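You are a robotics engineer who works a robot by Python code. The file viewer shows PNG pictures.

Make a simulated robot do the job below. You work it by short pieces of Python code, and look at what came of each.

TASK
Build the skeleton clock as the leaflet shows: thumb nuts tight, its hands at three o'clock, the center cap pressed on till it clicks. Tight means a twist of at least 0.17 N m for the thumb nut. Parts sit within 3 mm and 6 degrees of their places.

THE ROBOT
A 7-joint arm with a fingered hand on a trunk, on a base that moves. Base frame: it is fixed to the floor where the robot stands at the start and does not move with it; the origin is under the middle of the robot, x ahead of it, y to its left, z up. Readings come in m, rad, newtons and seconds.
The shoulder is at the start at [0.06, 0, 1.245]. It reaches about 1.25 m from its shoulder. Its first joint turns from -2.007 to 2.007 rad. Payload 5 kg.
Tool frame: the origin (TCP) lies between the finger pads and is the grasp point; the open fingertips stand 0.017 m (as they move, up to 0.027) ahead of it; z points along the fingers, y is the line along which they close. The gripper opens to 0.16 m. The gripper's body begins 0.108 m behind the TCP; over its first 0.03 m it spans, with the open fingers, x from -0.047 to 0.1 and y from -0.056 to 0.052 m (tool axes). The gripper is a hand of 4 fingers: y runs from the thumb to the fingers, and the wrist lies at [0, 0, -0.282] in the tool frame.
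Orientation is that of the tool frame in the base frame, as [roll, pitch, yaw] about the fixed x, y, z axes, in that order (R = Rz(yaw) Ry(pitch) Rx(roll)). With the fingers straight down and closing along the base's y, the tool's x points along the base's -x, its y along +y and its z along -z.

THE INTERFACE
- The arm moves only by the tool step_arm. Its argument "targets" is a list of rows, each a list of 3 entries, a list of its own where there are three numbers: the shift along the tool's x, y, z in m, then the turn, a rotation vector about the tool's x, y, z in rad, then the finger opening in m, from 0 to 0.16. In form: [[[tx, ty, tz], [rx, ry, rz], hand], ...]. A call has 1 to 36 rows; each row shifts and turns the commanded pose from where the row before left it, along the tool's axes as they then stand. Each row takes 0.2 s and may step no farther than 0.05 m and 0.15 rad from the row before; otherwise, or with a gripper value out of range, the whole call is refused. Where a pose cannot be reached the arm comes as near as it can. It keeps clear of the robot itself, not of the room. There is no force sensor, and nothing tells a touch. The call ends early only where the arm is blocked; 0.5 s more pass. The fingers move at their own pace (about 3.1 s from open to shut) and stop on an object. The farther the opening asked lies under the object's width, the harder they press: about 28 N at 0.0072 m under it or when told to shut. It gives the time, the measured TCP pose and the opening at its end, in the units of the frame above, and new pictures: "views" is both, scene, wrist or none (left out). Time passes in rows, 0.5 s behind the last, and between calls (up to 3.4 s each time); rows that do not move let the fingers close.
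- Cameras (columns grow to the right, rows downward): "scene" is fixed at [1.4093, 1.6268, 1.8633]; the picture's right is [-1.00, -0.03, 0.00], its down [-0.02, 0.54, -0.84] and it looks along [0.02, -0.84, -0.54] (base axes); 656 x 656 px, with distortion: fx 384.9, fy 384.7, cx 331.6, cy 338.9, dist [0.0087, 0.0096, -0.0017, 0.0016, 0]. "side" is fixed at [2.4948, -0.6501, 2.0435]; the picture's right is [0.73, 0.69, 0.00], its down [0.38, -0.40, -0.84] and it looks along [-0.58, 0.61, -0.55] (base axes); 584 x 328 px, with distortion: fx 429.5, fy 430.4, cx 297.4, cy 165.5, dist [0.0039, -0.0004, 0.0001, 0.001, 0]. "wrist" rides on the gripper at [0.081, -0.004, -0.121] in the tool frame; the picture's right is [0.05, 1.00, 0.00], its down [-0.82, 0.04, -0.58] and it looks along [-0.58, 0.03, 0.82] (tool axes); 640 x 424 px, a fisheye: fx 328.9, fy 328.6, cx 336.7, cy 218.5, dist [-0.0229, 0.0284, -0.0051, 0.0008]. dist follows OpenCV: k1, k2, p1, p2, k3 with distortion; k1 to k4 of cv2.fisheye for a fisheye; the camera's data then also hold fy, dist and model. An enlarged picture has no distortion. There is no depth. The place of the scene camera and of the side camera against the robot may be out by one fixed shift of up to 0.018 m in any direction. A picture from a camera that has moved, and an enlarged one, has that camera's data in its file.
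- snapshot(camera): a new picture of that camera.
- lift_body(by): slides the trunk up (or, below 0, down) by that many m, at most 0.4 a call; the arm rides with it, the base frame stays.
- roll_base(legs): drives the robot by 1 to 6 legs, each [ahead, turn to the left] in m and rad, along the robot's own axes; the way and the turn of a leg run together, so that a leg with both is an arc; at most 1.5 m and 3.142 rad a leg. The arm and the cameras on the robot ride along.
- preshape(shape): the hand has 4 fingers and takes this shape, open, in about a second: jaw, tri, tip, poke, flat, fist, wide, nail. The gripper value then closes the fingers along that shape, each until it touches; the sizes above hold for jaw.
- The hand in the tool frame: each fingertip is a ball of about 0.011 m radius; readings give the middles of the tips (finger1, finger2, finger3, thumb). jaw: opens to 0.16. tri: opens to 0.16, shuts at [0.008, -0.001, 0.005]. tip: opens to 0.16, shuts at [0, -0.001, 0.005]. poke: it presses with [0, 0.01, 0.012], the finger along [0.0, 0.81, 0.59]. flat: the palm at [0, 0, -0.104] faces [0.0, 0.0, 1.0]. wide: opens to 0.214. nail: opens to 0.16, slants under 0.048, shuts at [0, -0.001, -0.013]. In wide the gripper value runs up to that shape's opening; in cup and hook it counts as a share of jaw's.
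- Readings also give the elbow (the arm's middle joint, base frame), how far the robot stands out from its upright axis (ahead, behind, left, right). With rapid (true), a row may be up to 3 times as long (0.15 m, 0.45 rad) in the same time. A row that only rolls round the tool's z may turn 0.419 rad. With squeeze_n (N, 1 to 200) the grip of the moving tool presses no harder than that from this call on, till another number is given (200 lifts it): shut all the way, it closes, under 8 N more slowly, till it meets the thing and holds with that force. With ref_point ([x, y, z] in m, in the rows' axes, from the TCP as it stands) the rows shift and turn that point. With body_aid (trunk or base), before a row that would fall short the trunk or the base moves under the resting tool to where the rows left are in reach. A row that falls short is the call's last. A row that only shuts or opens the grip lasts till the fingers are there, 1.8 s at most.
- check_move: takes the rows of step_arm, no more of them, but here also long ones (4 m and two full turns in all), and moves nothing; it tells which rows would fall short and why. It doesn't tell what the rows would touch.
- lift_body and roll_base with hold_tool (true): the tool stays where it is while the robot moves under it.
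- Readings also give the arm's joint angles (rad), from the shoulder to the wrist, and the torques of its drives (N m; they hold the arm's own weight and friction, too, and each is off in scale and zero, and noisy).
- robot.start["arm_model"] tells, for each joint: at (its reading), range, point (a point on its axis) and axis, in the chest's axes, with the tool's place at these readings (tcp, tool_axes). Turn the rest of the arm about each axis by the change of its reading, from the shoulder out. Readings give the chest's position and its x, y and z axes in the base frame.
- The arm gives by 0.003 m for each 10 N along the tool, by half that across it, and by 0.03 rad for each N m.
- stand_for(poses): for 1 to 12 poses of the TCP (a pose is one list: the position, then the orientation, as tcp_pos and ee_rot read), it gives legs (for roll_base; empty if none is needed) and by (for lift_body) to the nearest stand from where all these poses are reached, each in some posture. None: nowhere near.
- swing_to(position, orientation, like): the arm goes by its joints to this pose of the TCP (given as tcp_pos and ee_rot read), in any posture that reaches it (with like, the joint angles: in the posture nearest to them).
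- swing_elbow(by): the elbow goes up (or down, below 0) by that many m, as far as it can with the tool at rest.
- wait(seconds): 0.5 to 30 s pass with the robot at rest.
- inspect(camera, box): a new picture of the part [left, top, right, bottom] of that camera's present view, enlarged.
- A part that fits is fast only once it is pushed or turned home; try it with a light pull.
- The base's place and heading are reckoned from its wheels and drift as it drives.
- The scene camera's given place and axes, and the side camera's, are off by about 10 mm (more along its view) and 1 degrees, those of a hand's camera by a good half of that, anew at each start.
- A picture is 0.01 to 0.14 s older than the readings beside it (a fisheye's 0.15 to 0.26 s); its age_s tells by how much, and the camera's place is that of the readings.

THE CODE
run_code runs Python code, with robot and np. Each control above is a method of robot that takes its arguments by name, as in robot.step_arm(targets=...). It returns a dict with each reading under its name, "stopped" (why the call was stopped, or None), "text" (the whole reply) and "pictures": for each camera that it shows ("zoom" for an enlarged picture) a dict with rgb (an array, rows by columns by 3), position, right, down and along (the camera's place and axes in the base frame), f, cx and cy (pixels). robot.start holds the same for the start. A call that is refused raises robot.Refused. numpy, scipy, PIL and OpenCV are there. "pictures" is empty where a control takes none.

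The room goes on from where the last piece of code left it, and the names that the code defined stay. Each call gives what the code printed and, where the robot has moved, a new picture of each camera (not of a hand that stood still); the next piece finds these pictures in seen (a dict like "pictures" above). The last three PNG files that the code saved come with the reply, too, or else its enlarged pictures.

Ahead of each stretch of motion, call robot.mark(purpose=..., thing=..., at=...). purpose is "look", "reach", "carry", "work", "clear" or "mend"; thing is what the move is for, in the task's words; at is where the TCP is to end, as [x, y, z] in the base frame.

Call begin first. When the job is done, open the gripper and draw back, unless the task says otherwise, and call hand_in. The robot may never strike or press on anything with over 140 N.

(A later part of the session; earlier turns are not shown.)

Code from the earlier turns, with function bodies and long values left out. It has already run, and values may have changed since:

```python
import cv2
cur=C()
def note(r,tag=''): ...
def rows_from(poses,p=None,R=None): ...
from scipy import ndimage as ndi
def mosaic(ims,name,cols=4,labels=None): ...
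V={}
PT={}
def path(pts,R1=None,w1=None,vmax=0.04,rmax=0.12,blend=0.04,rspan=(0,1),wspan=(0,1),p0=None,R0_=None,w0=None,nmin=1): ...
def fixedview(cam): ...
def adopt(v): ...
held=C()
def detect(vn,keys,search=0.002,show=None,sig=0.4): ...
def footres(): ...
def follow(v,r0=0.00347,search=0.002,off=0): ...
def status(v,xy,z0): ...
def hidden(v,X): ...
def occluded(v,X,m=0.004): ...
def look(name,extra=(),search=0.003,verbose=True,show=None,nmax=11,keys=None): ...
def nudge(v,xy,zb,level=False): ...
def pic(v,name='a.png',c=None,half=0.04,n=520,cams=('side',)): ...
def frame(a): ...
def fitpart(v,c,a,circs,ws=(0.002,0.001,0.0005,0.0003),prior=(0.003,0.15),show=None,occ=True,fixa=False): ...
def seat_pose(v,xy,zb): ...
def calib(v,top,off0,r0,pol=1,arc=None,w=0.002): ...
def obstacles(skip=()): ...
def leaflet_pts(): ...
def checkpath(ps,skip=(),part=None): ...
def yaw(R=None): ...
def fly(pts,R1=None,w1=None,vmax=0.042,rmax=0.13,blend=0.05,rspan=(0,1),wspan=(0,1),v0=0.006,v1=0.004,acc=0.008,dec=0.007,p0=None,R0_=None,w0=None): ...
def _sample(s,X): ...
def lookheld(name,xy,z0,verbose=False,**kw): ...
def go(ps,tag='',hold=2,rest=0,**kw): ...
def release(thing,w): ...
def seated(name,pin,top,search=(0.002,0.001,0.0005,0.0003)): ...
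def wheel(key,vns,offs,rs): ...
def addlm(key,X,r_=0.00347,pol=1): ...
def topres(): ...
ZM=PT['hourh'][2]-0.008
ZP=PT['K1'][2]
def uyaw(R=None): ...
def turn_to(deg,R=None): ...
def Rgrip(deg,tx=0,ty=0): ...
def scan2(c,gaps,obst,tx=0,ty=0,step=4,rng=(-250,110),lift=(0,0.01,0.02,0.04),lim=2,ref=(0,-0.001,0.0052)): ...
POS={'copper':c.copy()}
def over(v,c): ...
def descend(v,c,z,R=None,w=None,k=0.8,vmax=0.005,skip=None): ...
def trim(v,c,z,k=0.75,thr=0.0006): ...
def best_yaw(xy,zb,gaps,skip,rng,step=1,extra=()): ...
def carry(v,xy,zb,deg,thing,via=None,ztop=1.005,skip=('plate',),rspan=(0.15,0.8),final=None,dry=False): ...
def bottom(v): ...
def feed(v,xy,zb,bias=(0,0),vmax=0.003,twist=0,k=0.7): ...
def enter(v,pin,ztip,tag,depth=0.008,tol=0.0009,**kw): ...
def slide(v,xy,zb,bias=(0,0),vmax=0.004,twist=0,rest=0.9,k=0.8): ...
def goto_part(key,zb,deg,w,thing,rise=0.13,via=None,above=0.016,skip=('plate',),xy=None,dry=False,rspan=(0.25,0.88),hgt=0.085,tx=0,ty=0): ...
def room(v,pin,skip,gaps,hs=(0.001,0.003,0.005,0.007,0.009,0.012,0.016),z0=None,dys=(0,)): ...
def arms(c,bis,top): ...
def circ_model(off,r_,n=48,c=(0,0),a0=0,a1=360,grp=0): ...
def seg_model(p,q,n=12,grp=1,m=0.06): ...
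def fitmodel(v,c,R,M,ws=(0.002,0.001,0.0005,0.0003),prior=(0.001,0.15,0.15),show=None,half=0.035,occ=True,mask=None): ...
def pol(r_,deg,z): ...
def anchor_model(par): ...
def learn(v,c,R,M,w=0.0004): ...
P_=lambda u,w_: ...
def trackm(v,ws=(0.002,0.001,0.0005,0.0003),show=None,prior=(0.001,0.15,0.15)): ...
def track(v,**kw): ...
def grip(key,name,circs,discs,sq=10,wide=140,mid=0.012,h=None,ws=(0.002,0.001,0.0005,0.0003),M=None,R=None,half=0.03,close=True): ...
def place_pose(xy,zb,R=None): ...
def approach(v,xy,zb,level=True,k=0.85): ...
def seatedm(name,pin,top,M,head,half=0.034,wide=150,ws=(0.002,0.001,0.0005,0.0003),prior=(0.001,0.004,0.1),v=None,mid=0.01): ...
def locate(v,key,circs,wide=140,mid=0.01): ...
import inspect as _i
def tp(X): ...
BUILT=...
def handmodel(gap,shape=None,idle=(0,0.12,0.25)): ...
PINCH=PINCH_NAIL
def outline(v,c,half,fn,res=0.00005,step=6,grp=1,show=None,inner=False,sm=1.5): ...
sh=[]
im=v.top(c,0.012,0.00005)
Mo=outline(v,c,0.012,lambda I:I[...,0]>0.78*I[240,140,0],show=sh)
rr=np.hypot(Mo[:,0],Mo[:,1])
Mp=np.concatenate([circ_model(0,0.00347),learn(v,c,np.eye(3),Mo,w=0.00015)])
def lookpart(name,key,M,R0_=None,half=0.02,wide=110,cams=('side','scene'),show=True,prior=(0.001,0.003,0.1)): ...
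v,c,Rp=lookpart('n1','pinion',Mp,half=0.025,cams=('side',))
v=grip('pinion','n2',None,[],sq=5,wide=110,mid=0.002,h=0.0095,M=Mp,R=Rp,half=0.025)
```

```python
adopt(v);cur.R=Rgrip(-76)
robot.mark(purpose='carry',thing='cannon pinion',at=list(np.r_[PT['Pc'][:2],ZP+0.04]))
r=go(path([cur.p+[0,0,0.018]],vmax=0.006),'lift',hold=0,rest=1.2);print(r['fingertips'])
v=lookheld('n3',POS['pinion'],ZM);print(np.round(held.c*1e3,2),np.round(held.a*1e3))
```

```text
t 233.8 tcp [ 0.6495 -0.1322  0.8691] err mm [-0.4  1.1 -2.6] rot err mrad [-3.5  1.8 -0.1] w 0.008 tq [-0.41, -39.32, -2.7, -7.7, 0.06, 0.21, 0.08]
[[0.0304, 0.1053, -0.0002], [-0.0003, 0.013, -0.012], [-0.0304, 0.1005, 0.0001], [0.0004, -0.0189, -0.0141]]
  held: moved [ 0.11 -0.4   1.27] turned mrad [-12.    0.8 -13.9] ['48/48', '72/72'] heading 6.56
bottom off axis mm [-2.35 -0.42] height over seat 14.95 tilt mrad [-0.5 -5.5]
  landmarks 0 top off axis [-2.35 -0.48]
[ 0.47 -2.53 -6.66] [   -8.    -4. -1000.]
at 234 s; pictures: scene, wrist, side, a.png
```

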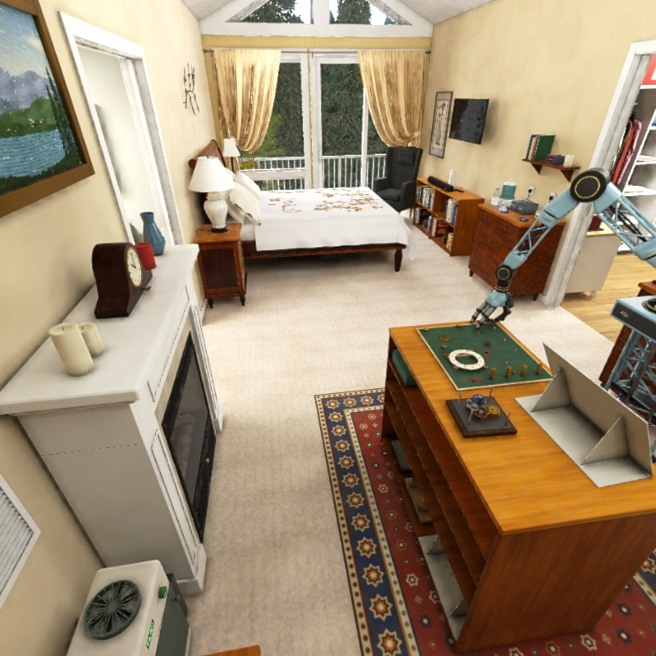

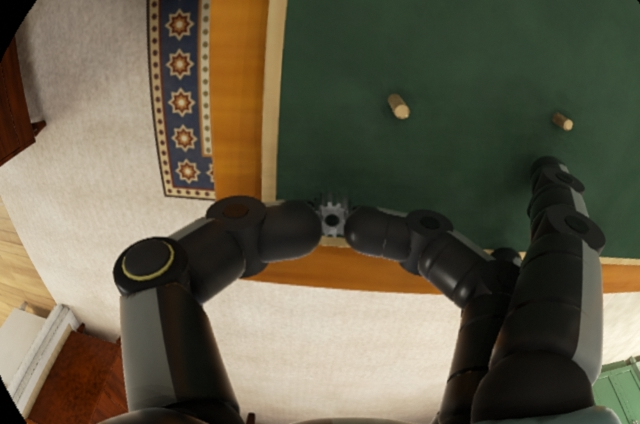

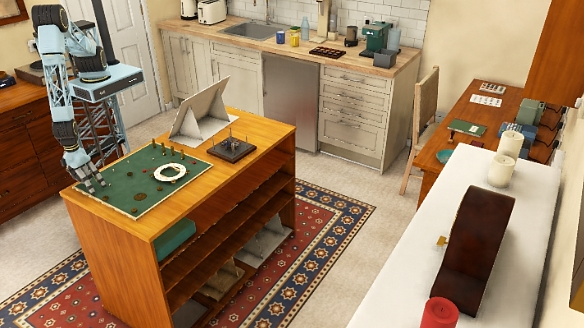

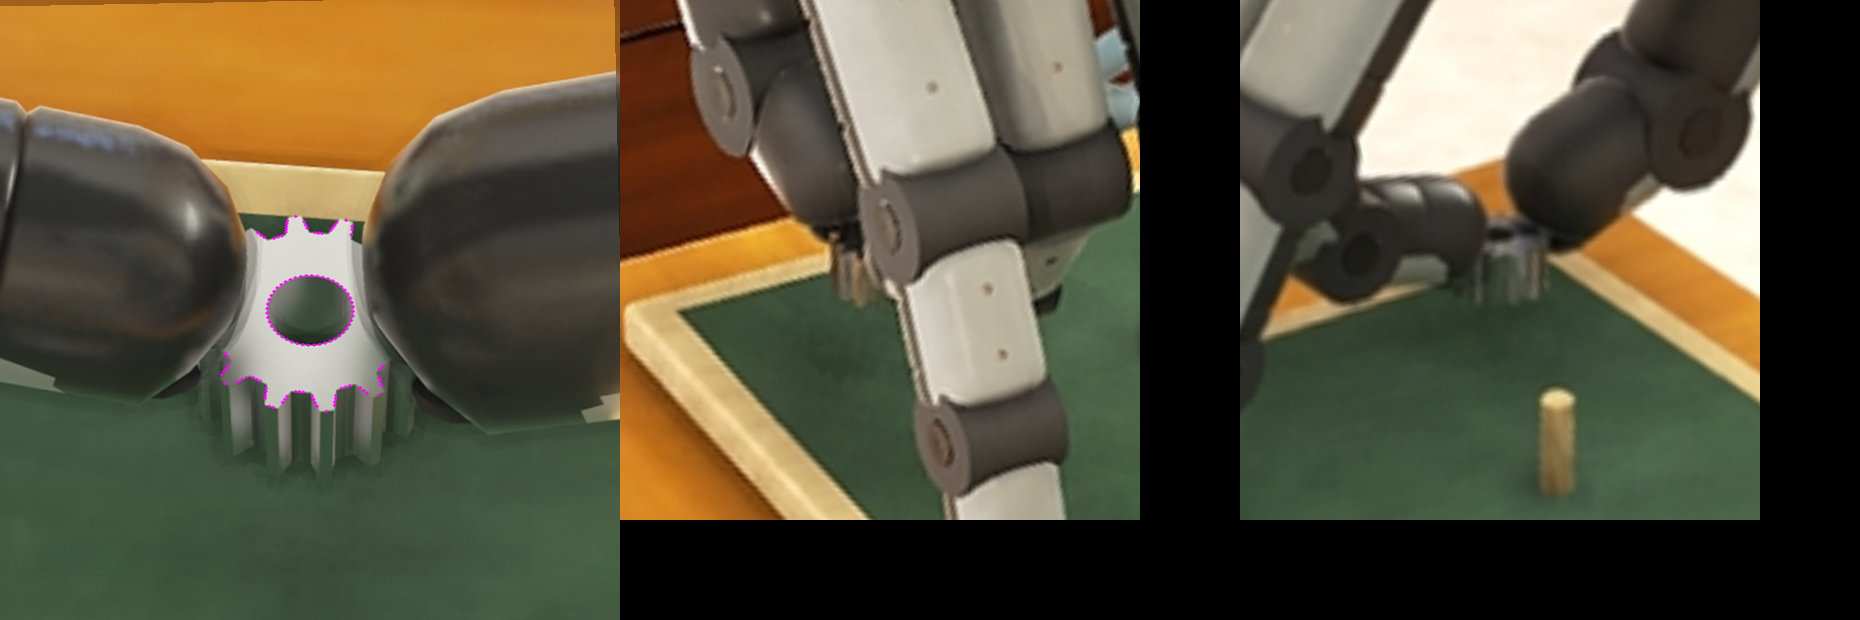

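```python
c_old=held.c.copy();r=note(robot.wait(seconds=1.5),'wait');v=lookheld('n3b',POS['pinion'],ZM)
ZC=PT['Pc'][2]+0.001;ZS=ZP+0.036
for zz in (0.001,0.004,0.008): deg=best_yaw(PT['Pc'],ZS+zz,(0.008,0.022),['Pc','Pk','Pr','Pe','Pb','Pa','center'],(-100,-64),step=2)
print('creep',np.linalg.norm(held.c-c_old)*1e3)
```

```text
held: moved [-0.07  0.01  0.1 ] turned mrad [-1.2 -1.  -0.5] ['48/48', '72/72'] heading 6.59
bottom off axis mm [-2.31 -0.5 ] height over seat 14.85 tilt mrad [-1.9 -4.8]
  landmarks 0 top off axis [-2.33 -0.55]
[(-86.0, -1.0, 'escape'), (-84.0, -1.1, 'escape'), (-82.0, -1.1, 'escape'), (-80.0, -1.1, 'escape'), (-78.0, -1.1, 'escape')]
[(-84.0, 1.7, 'escape'), (-82.0, 1.7, 'escape'), (-80.0, 1.7, 'escape'), (-78.0, 1.6, 'P11'), (-86.0, 1.5, 'P1')]
[(-82.0, 5.6, 'escape'), (-80.0, 5.6, 'P11'), (-84.0, 5.4, 'P1'), (-78.0, 2.6, 'P11'), (-86.0, 2.5, 'P1')]
creep 0.12294568499360167
at 235 s; pictures: scene, wrist, side, a.png
```

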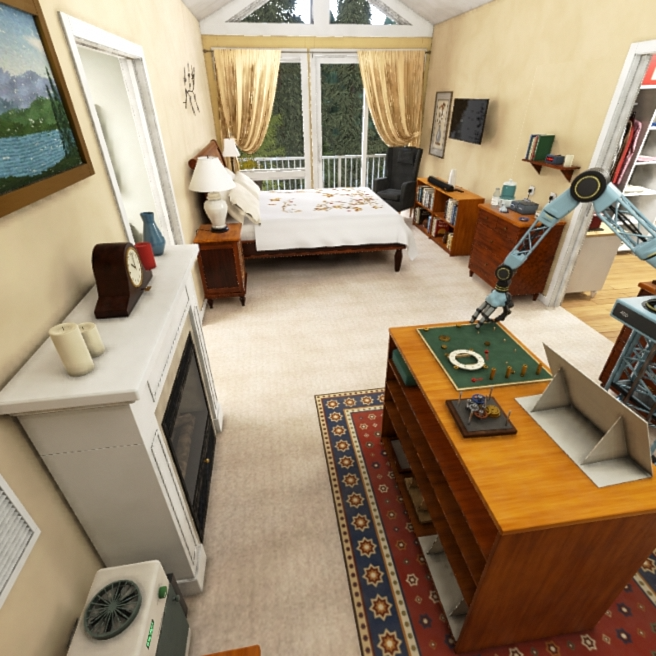

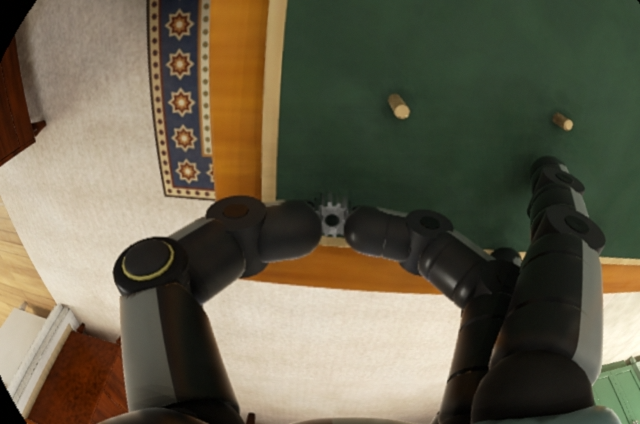

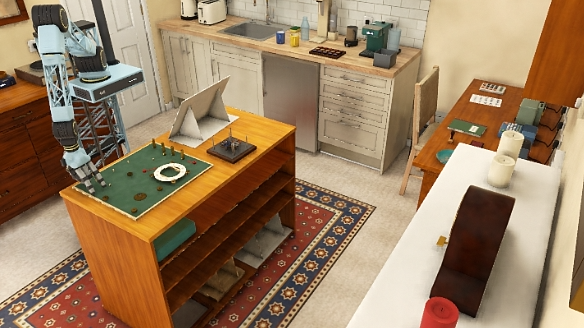

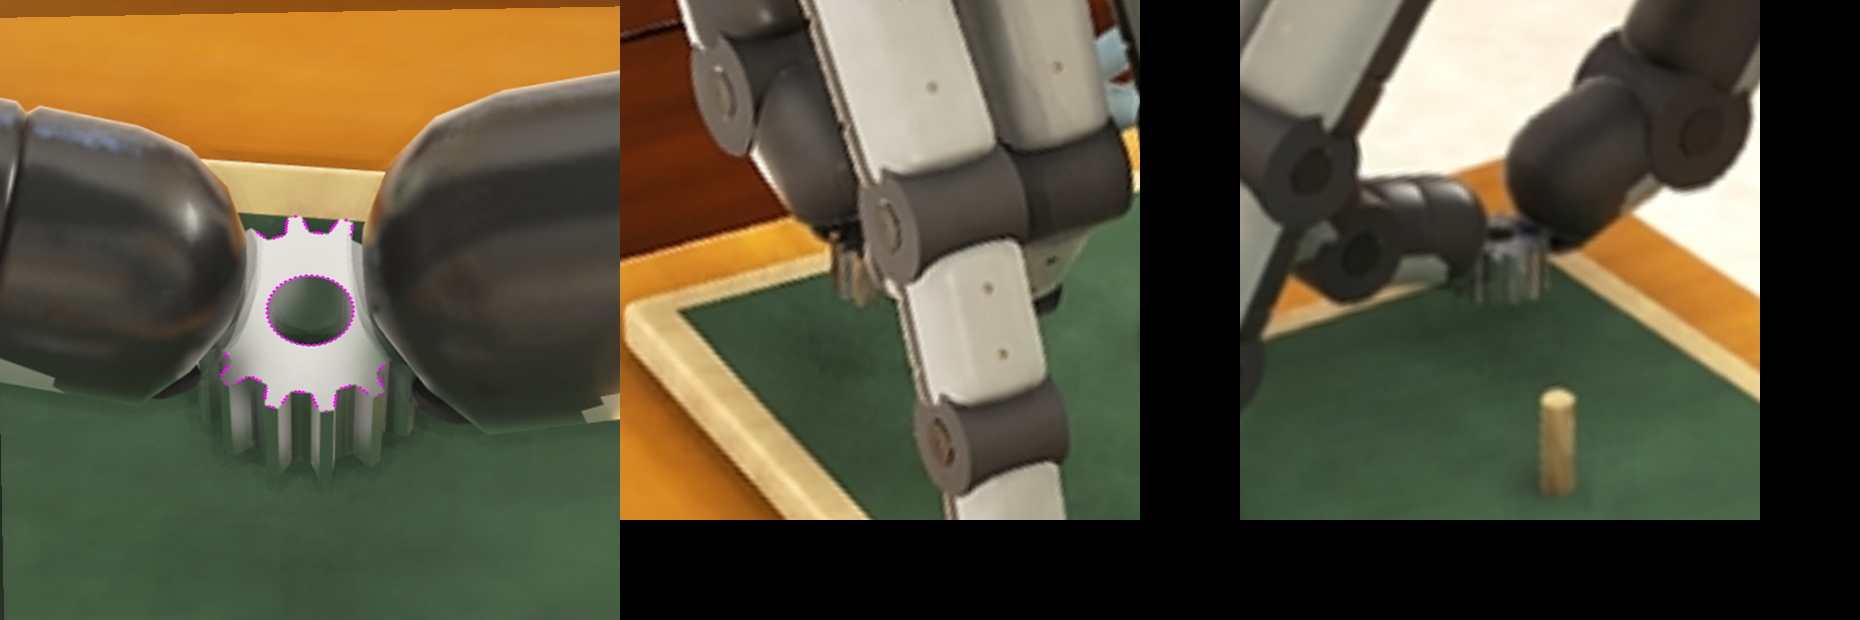

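```python
r=carry(v,PT['Pc'],ZC+0.007,-82,'cannon pinion',via=[[0.85,0.30,0.995]],ztop=0.985)
if r: v=lookheld('n4',PT['Pc'],ZC,verbose=True)
```

```text
rows 29 least clearance mm 5.8 mat row 0 leaflet 117
every row is in reach
t 242.8 tcp [0.9027 0.5485 0.9676] err mm [ 0.6 -0.9  2.9] rot err mrad [ 7.2 -0.4  3.6] w 0.0078 tq [-0.07, -47.22, -3.31, -13.07, 0.02, 0.18, 0.09]
[-0.223, 0.941, -0.042, 1.326, 0.047, 0.887, 0.227]
n4 pnp {'P8': 0.3, 'Bcopper': 0.1, 'TPk': 1.6, 'Bescape': 0.2, 'TPe': 0.6, 'Banchor': 0.4, 'P11': 0.4} 
  true-read [ 0.3  0.5  0.2  0.  -0.3  0.2] sd [0.13 0.08 0.13 1.46 2.22 0.73] 
  true [0.9025 0.549  0.9677] true-cmd [ 0.42 -0.38  3.02  7.23 -0.12  4.3 ]
  held: moved [-0.32 -0.28  0.52] turned mrad [-46.3  -1.2  -2.2] ['48/48', '67/70'] heading 0.96
bottom off axis mm [ 0.63 -0.67] height over seat 9.51 tilt mrad [-46.1 -12.7]
  landmarks 7 top off axis [ 0.19 -0.79]
at 243 s; pictures: scene, wrist, side, a.png
```

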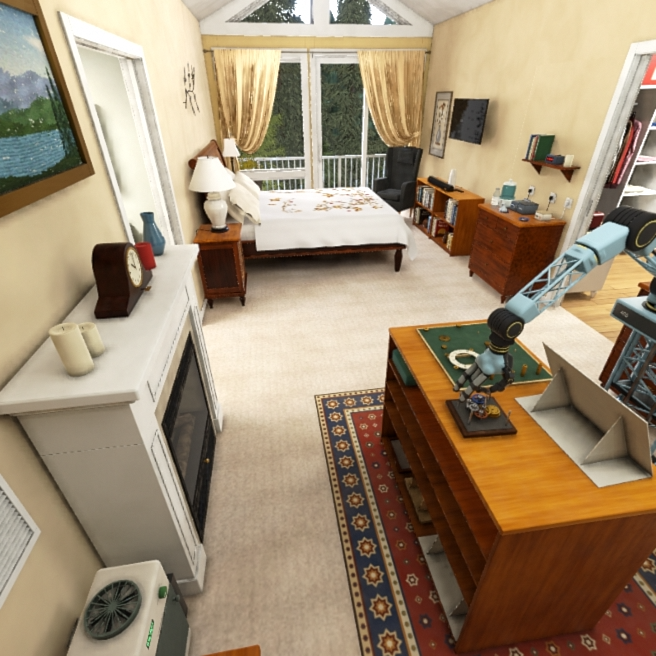

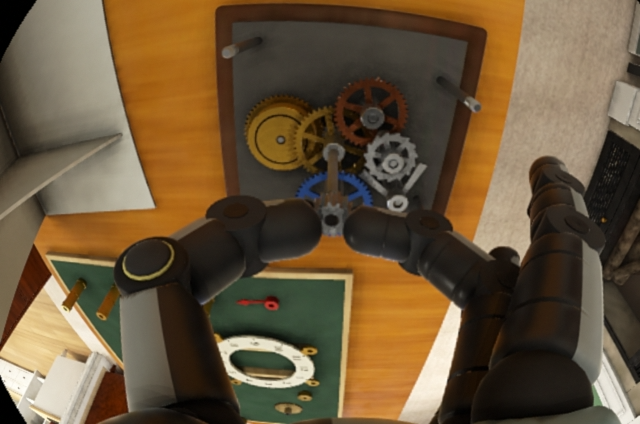

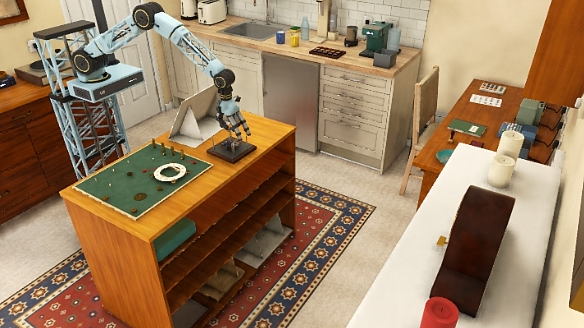

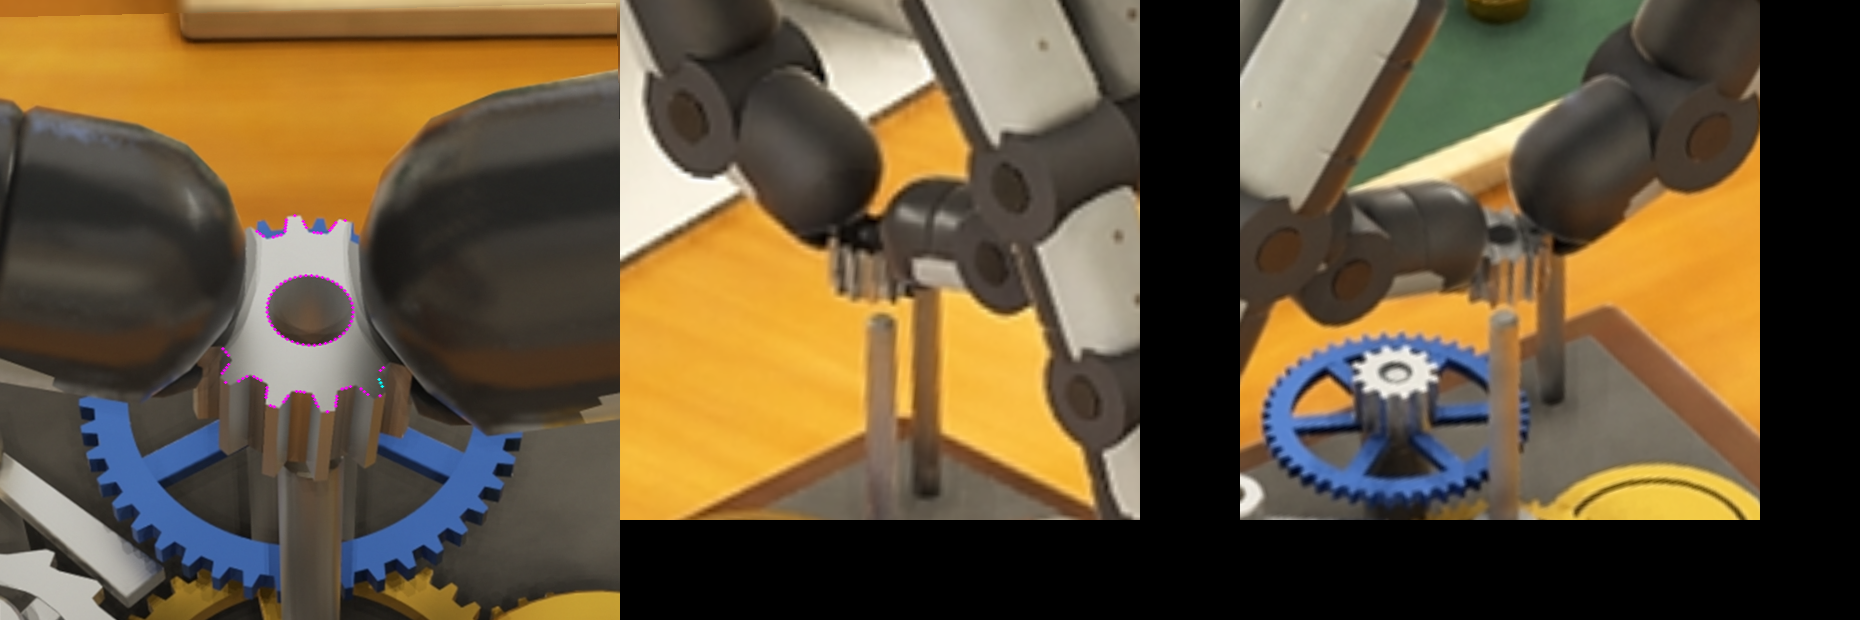

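```python
r=approach(v,PT['Pc'],ZC+0.002,level=False,k=0.6);v=lookheld('n5',PT['Pc'],ZC)
if np.linalg.norm((bottom(v)-PT['Pc'])[:2])<0.001:
    r=feed(v,PT['Pc'],ZC-0.008,vmax=0.0025);v=lookheld('n5f',PT['Pc'],ZC)
```

```text
t 245.3 tcp [0.9025 0.5497 0.9597] err mm [ 0.4  0.3 -0.5] rot err mrad [-0.1 -0.3 -0.7] w 0.0078 tq [-0.17, -47.66, -3.47, -12.68, 0.01, 0.17, 0.08]
  held: moved [ 0.07 -0.04 -0.08] turned mrad [0.1 2.8 0.2] ['48/48', '68/70'] heading 0.95
bottom off axis mm [0.72 0.19] height over seat 1.33 tilt mrad [-45.7 -15.8]
  landmarks 7 top off axis [0.28 0.04]
t 247.6 tcp [0.9027 0.5507 0.9501] err mm [ 0.6  1.1 -0. ] rot err mrad [-1.7  1.7  0.1] w 0.0076 tq [0.12, -47.89, -3.8, -13.82, -0.06, -0.19, 0.1]
  held: moved [ 0.13 -0.14  0.59] turned mrad [ 44.5 -26.7   0.7] ['48/48', '58/67'] heading 0.94
bottom off axis mm [0.49 0.3 ] height over seat -8.26 tilt mrad [-4.  17.2]
  landmarks 7 top off axis [0.45 0.46]
at 248 s; pictures: scene, wrist, side, a.png
```

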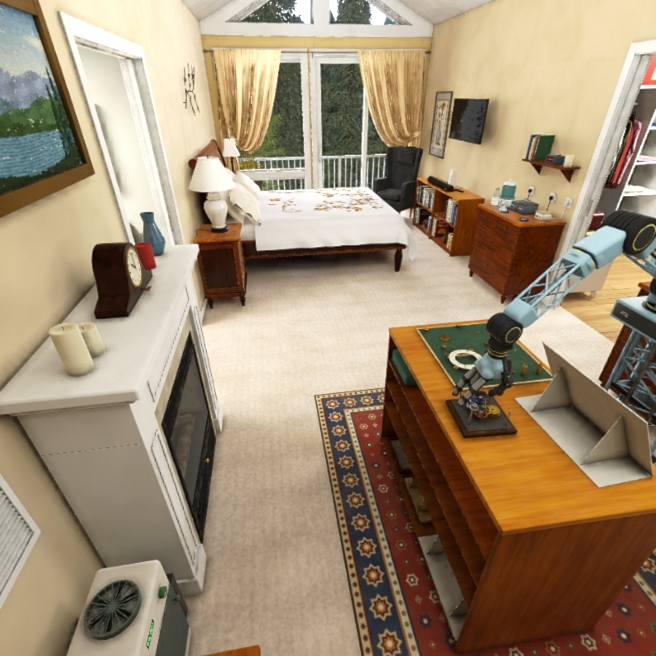

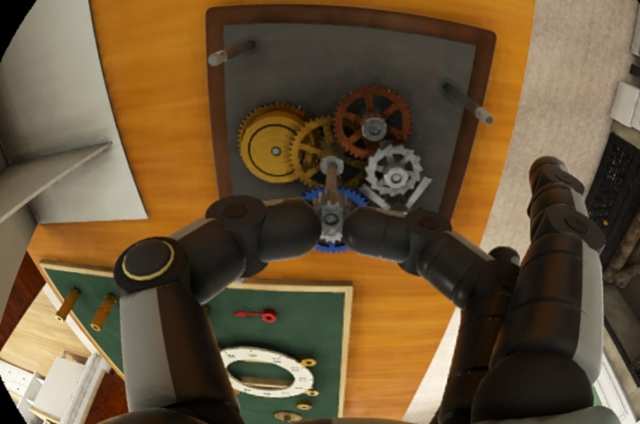

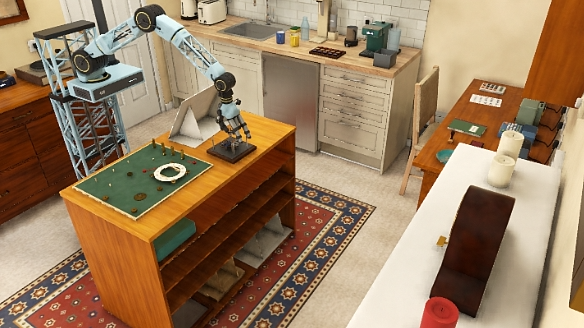

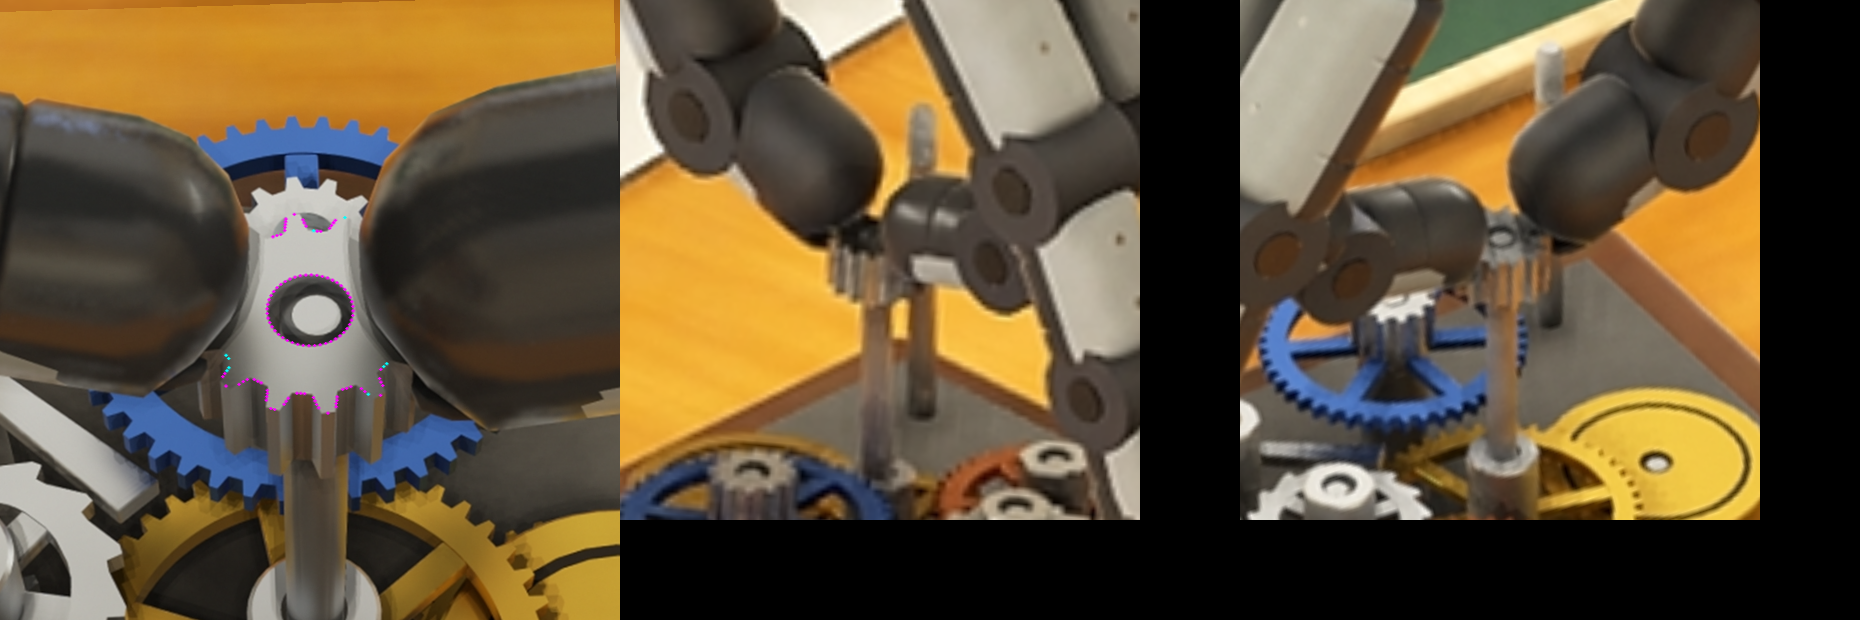

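```python
r=slide(v,PT['Pc'],ZS+0.0125,vmax=0.005)
v=lookheld('n6',PT['Pc'],ZS)
```

```text
t 250.5 tcp [0.9019 0.5507 0.9187] err mm [-0.7  1.  -0.5] rot err mrad [-1.5  0.1  0.5] w 0.0053 tq [-1.25, -48.67, -1.4, -13.32, 0.54, -0.16, 0.06]
  held: moved [-0.32  0.85  1.52] turned mrad [38.8  6.3 -8.3] ['31/48', '47/69'] heading 1.4
bottom off axis mm [-0.04  0.46] height over seat 10.77 tilt mrad [34.5 17.1]
  landmarks 5 top off axis [0.29 0.62]
at 250 s; pictures: scene, wrist, side, a.png
```

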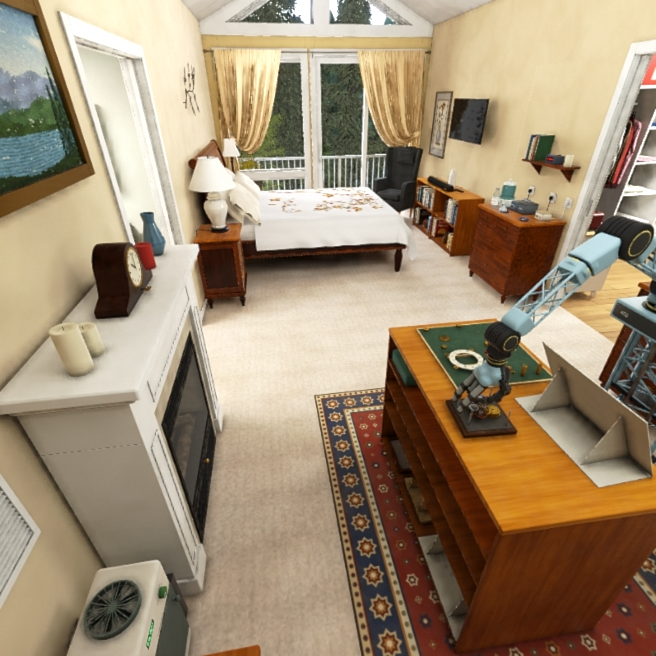

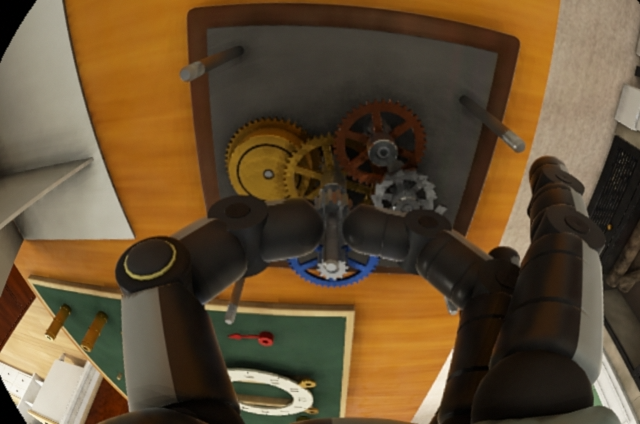

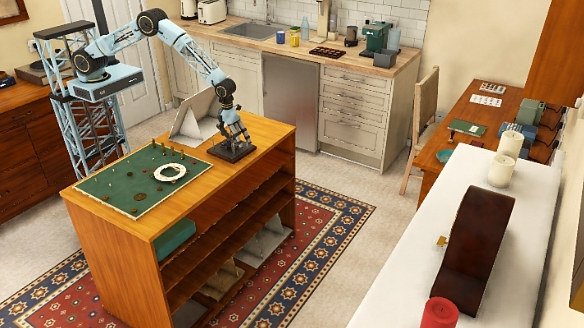

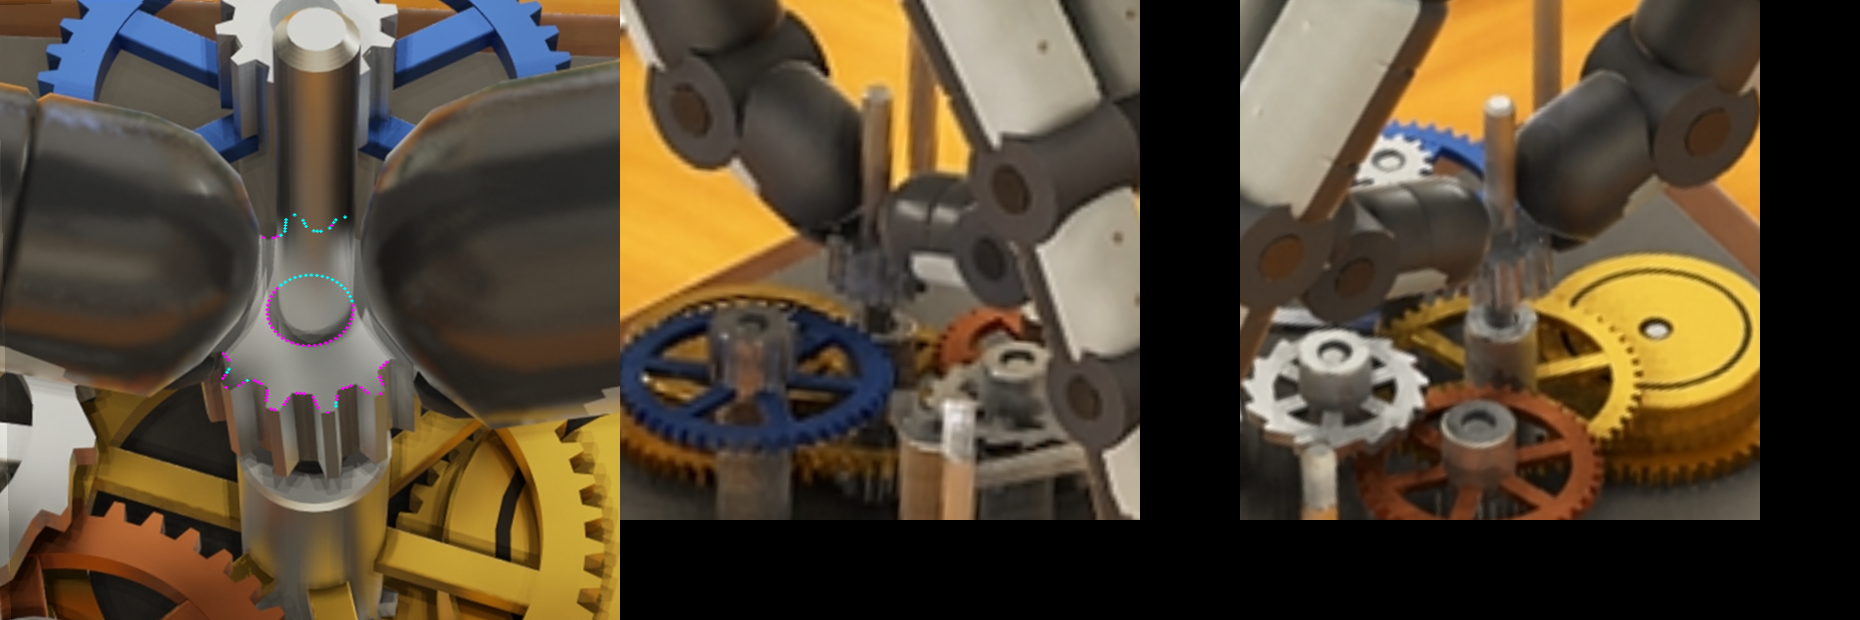

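```python
Rp2=v.tR@held.R
release('cannon pinion',0.024)
v,c,R_=seatedm('n7','Pc',ZS+0.0095,Mp,np.degrees(np.arctan2(Rp2[1,0],Rp2[0,0])),half=0.025,wide=110,mid=0.002)
```

```text
t 252.6 tcp [0.901  0.5509 0.9174] err mm [-1.6  1.2 -1.8] rot err mrad [-1.5  0.1  0.5] w 0.0239 tq [-0.31, -48.05, -3.22, -12.39, -0.02, 0.17, 0.09]
let go: top off axis [-0.23 -0.16] top over plate 46.66 heading -0.0 want 1.4 tilt [ 2.1 -2.3] ['31/48', '140/158']
at 253 s; pictures: scene, wrist, side, a.png
```

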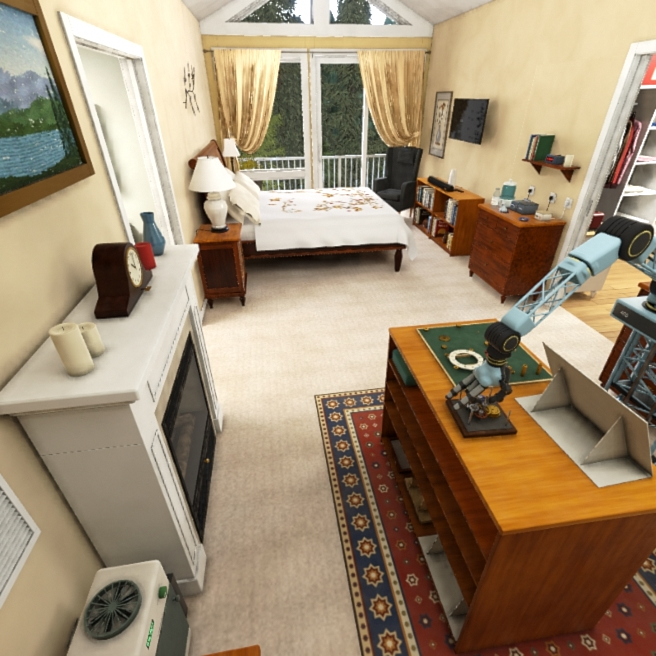

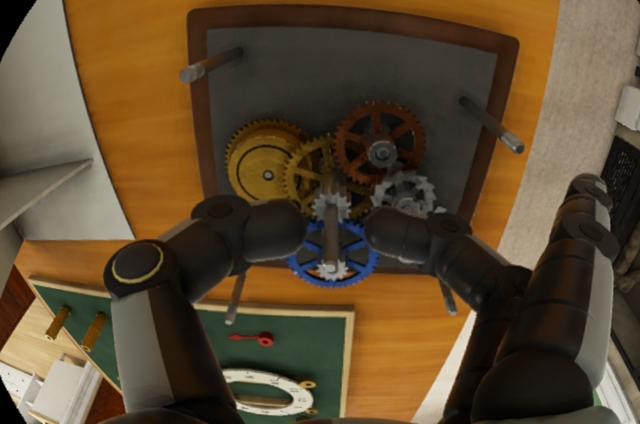

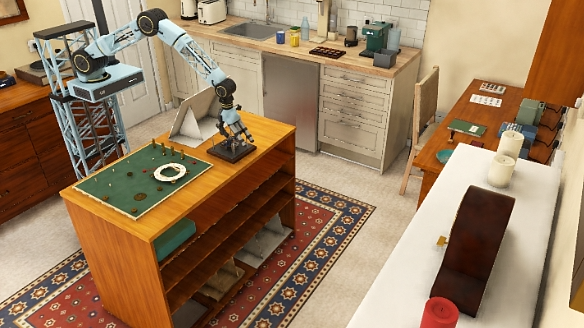

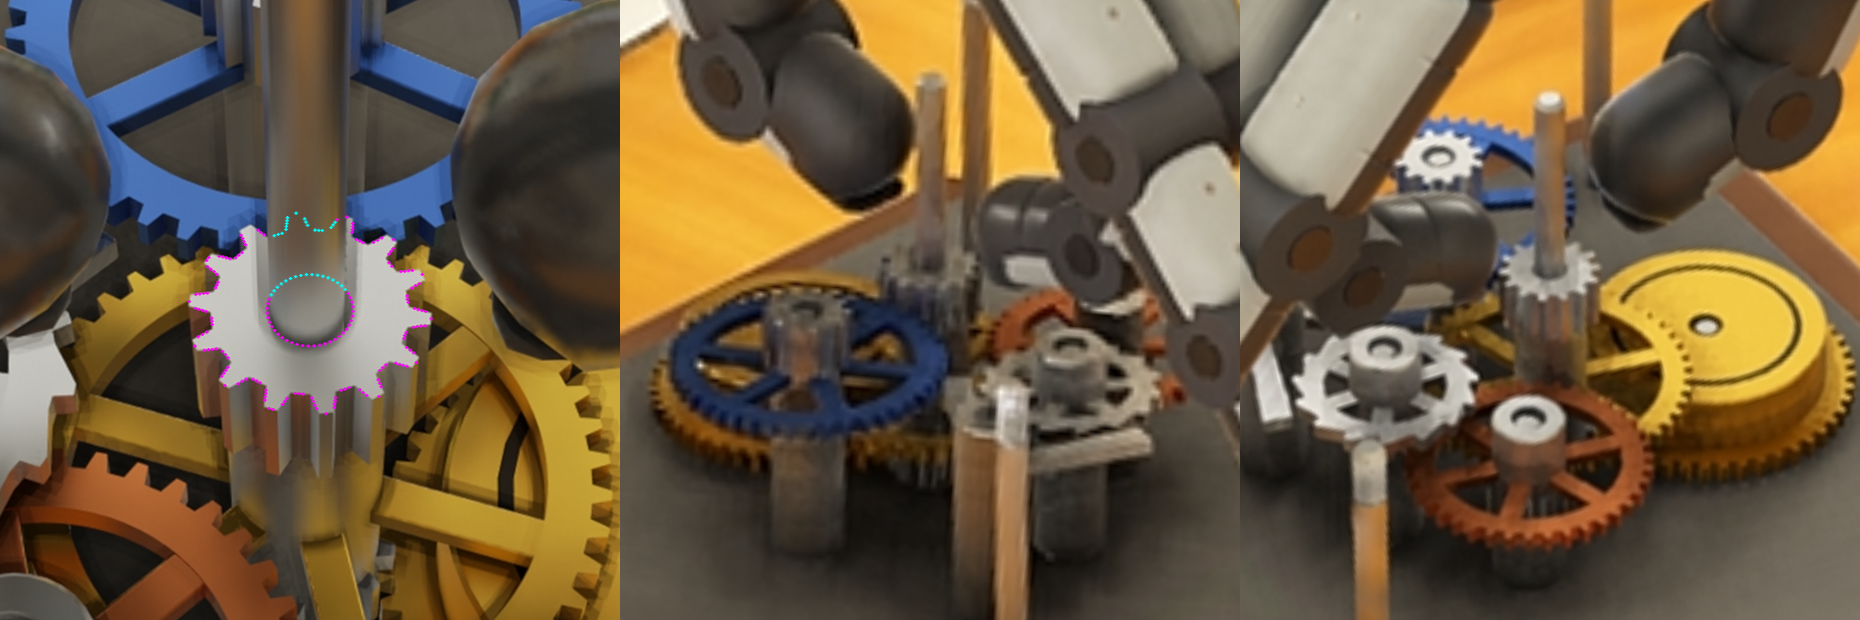

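```python
BUILT+=[('pinion',PT['Pc'],0.0097,ZP+0.036,ZP+0.0465)]
def flyto(key,ztcp,deg,w,thing,via,above=0.018,tx=0,ty=0,rise=0.07,skip=('plate',),hgt=0.08,rspan=(0.25,0.85),dry=False,wspan=(0.25,0.6),xy=None):
    """ztcp: height of the TCP at the grip"""
    R=Rgrip(deg,tx,ty);g=np.r_[(POS.get(key,PT[key])[:2] if xy is None else xy)-(R@PINCH)[:2],ztcp]
    ps=fly([cur.p+[0,0,rise]]+via+[g+[0,0,max(hgt,above+0.04)],g+[0,0,above]],turn_to(deg,R),w,rspan=rspan,wspan=wspan,v0=0.006,blend=0.04)
    checkpath(ps,skip=skip);txt=robot.check_move(targets=rows_from(ps[:36]))['text'].split('\n')[0];print(txt)
    if dry or 'every row' not in txt: return None
    robot.mark(purpose='reach',thing=thing,at=list(g))
    r=go(ps,'to '+key,hold=0,rest=1.3);print(r['joint angles']);return r
adopt(V['n7'])
r=flyto('hourw',ZM+0.002,-82,0.024,'hour wheel',[[0.91,0.30,0.99]],above=0.017,tx=-0.06,rise=0.085,skip=('plate','Pc'))
if r:
    v=look('h0',extra=[PT['hourw']]);v.shoot(PT['hourw']-[0,0,0.008],150);c=PT['hourw']
    HC=[(0,0.00347,1,None),(0,0.0065,-1,None),(0.011,0.007,0,0.3)]
    sh=[];c,a,info=fitpart(v,c,np.array([0,0,1.]),HC,prior=(0.001,0.003),show=sh);print(np.round((c-PT['hourw'])*1e3,2),info);over(v,c)
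    mosaic([sh[0],v.virt(c-[0,0,0.006],0.036,520)],'a.png')
```

```text
rows 21 least clearance mm 9.9 P11 row 0 leaflet 149
every row is in reach
t 258.6 tcp [0.9195 0.0001 0.8711] err mm [-4.3 -1.6  0.2] rot err mrad [-1.3  2.2 -1.4] w 0.0239 tq [-0.32, -47.41, -2.38, -11.71, 0.12, 0.12, 0.08]
[0.508, 1.023, 0.0, 1.408, 0.035, 0.667, -0.471]
h0 pnp {'nC': 0.2, 'hourw': 0.4, 'nA': 0.2} 
  true-read [ 0.3  0.3  0.9  0.6 -0.2 -0.1] sd [0.08 0.07 0.16 1.82 2.06 0.79] 
  true [ 0.9199 -0.0005  0.8728] true-cmd [-3.84 -2.16  1.95 -0.09  2.18 -1.62]
[-0.21  0.71  1.14] ['72/72 +0.009', '65/72 -0.016', '9/29 +0.093']
part off the pinch (tool x,y) mm [2.35 3.96] pinch over top 18.72 balls (read) over top [18.5 18.4] tilt [57.2  8.2]
at 259 s; pictures: scene, wrist, side, a.png
```

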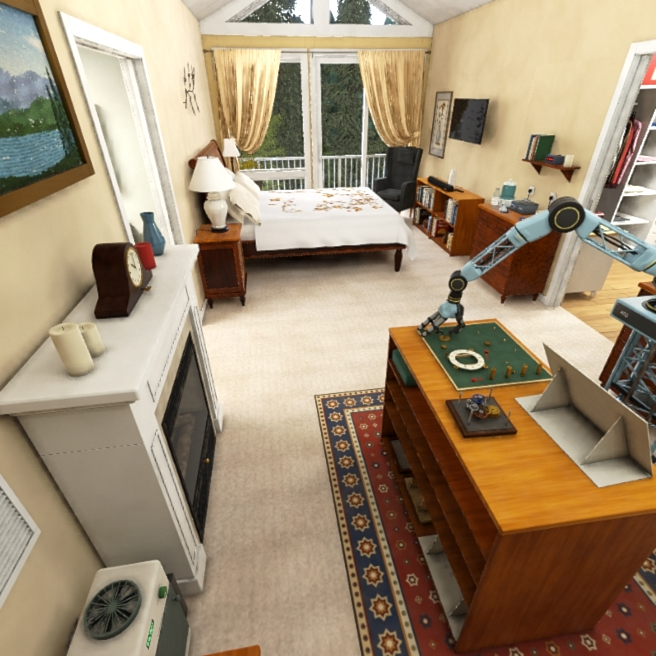

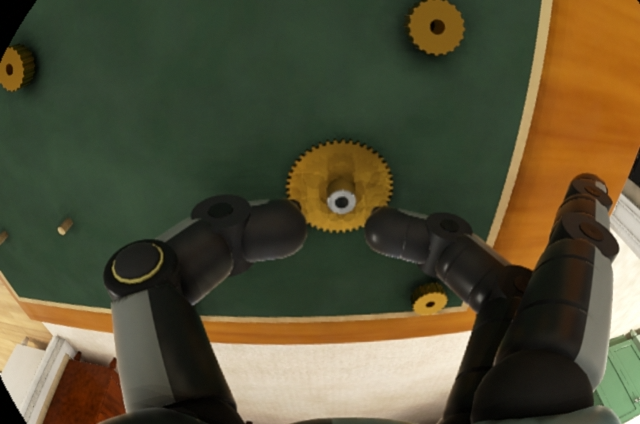

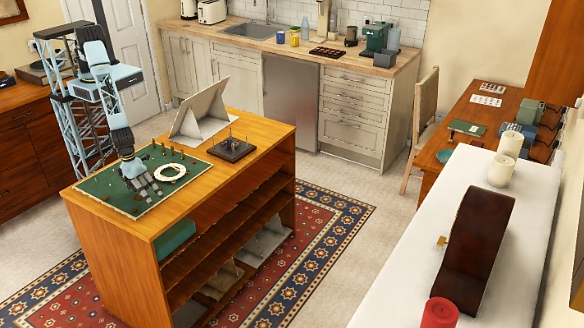

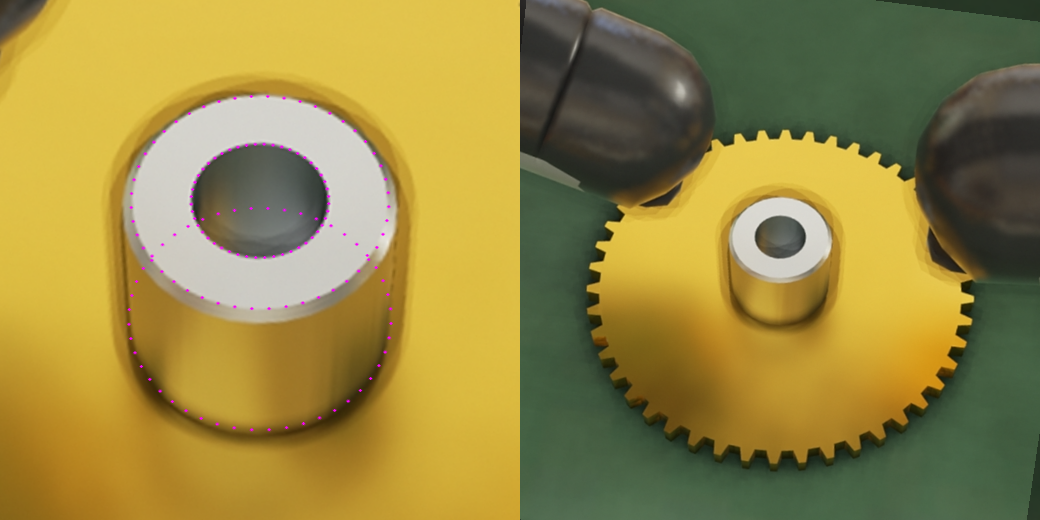

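```python
c=v.p+(c-v.p)*(PT['hourw'][2]-v.p[2])/(c[2]-v.p[2]);k_=np.linalg.norm(c-v.p)/np.linalg.norm(PT['hourw']+np.array([-0.21,0.71,1.14])*1e-3-v.p);print(k_,np.round((c-PT['hourw'])*1e3,2))
sh=[]
for d_ in (0.0105,0.011,0.0115):
    Mo=outline(v,c-[0,0,d_],0.030,lambda I:(I[...,0]>I[...,1]*1.03)&(I[...,0]>105),res=0.00008,show=sh if d_==0.011 else None,step=7)
    rr=np.hypot(Mo[:,0],Mo[:,1]);th=np.arctan2(Mo[:,1],Mo[:,0]);ok=(rr>0.025)&(rr<0.028)
    A=np.c_[np.ones(ok.sum()),np.cos(th[ok]),np.sin(th[ok])];print(d_,len(Mo),np.round(np.linalg.lstsq(A,rr[ok],rcond=None)[0]*1e3,2),np.percentile(rr[ok],[5,50,95])*1e3)
    if d_==0.011: Mh_o=Mo[ok&(np.abs(np.sin(th-np.radians(98)))<0.9)|(ok&(np.cos(th-np.radians(98))>0))].copy()
Mh_o[:,2]=-0.011;Mh_o=Mh_o[np.cos(np.arctan2(Mh_o[:,1],Mh_o[:,0])-np.radians(98))**2>0.55]
Mh=np.concatenate([circ_model(0,0.00348*k_),circ_model(0,0.00648*k_,grp=2),learn(v,c,np.eye(3),Mh_o,w=0.00015)])
POS['hourw']=c.copy();over(v,c)
R=Rgrip(-82,-0.06)
r=descend(v,c,ZM+0.0022-(-R@PINCH)[2],R=R,w=0.022,k=0.75)
v,c,Rh=lookpart('h1','hourw',Mh,half=0.033,wide=150)
```

```text
1.0086175454755393 [0.03 0.   0.  ]
0.0105 167 [26.42 -0.35  0.73] [25.4478 26.5704 27.6513]
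0.011 164 [26.44 -0.3   0.54] [25.1927 26.4308 27.445 ]
0.0115 168 [26.49 -0.13  0.35] [25.5233 26.6156 27.279 ]
part off the pinch (tool x,y) mm [1.62 4.1 ] pinch over top 19.86 balls (read) over top [19.7 19.5] tilt [57.2  8.2]
t 260.8 tcp [0.9228 0.0022 0.8517] err mm [-0.   1.1 -2.4] rot err mrad [ 0.5 -3.6 -3.4] w 0.0213 tq [-0.4, -46.76, -2.25, -11.22, 0.11, 0.12, 0.09]
  part seen at [ 0.06 -0.19 -0.27] ['48/48', '50/50', '48/48'] landmarks 3 tcp over mat 1.69 tcp over part top -12.04
part off the pinch (tool x,y) mm [-0.85  0.35] pinch over top 0.87 balls (read) over top [0.8 0.6] tilt [64.1  8.5]
at 261 s; pictures: scene, wrist, side, a.png
```

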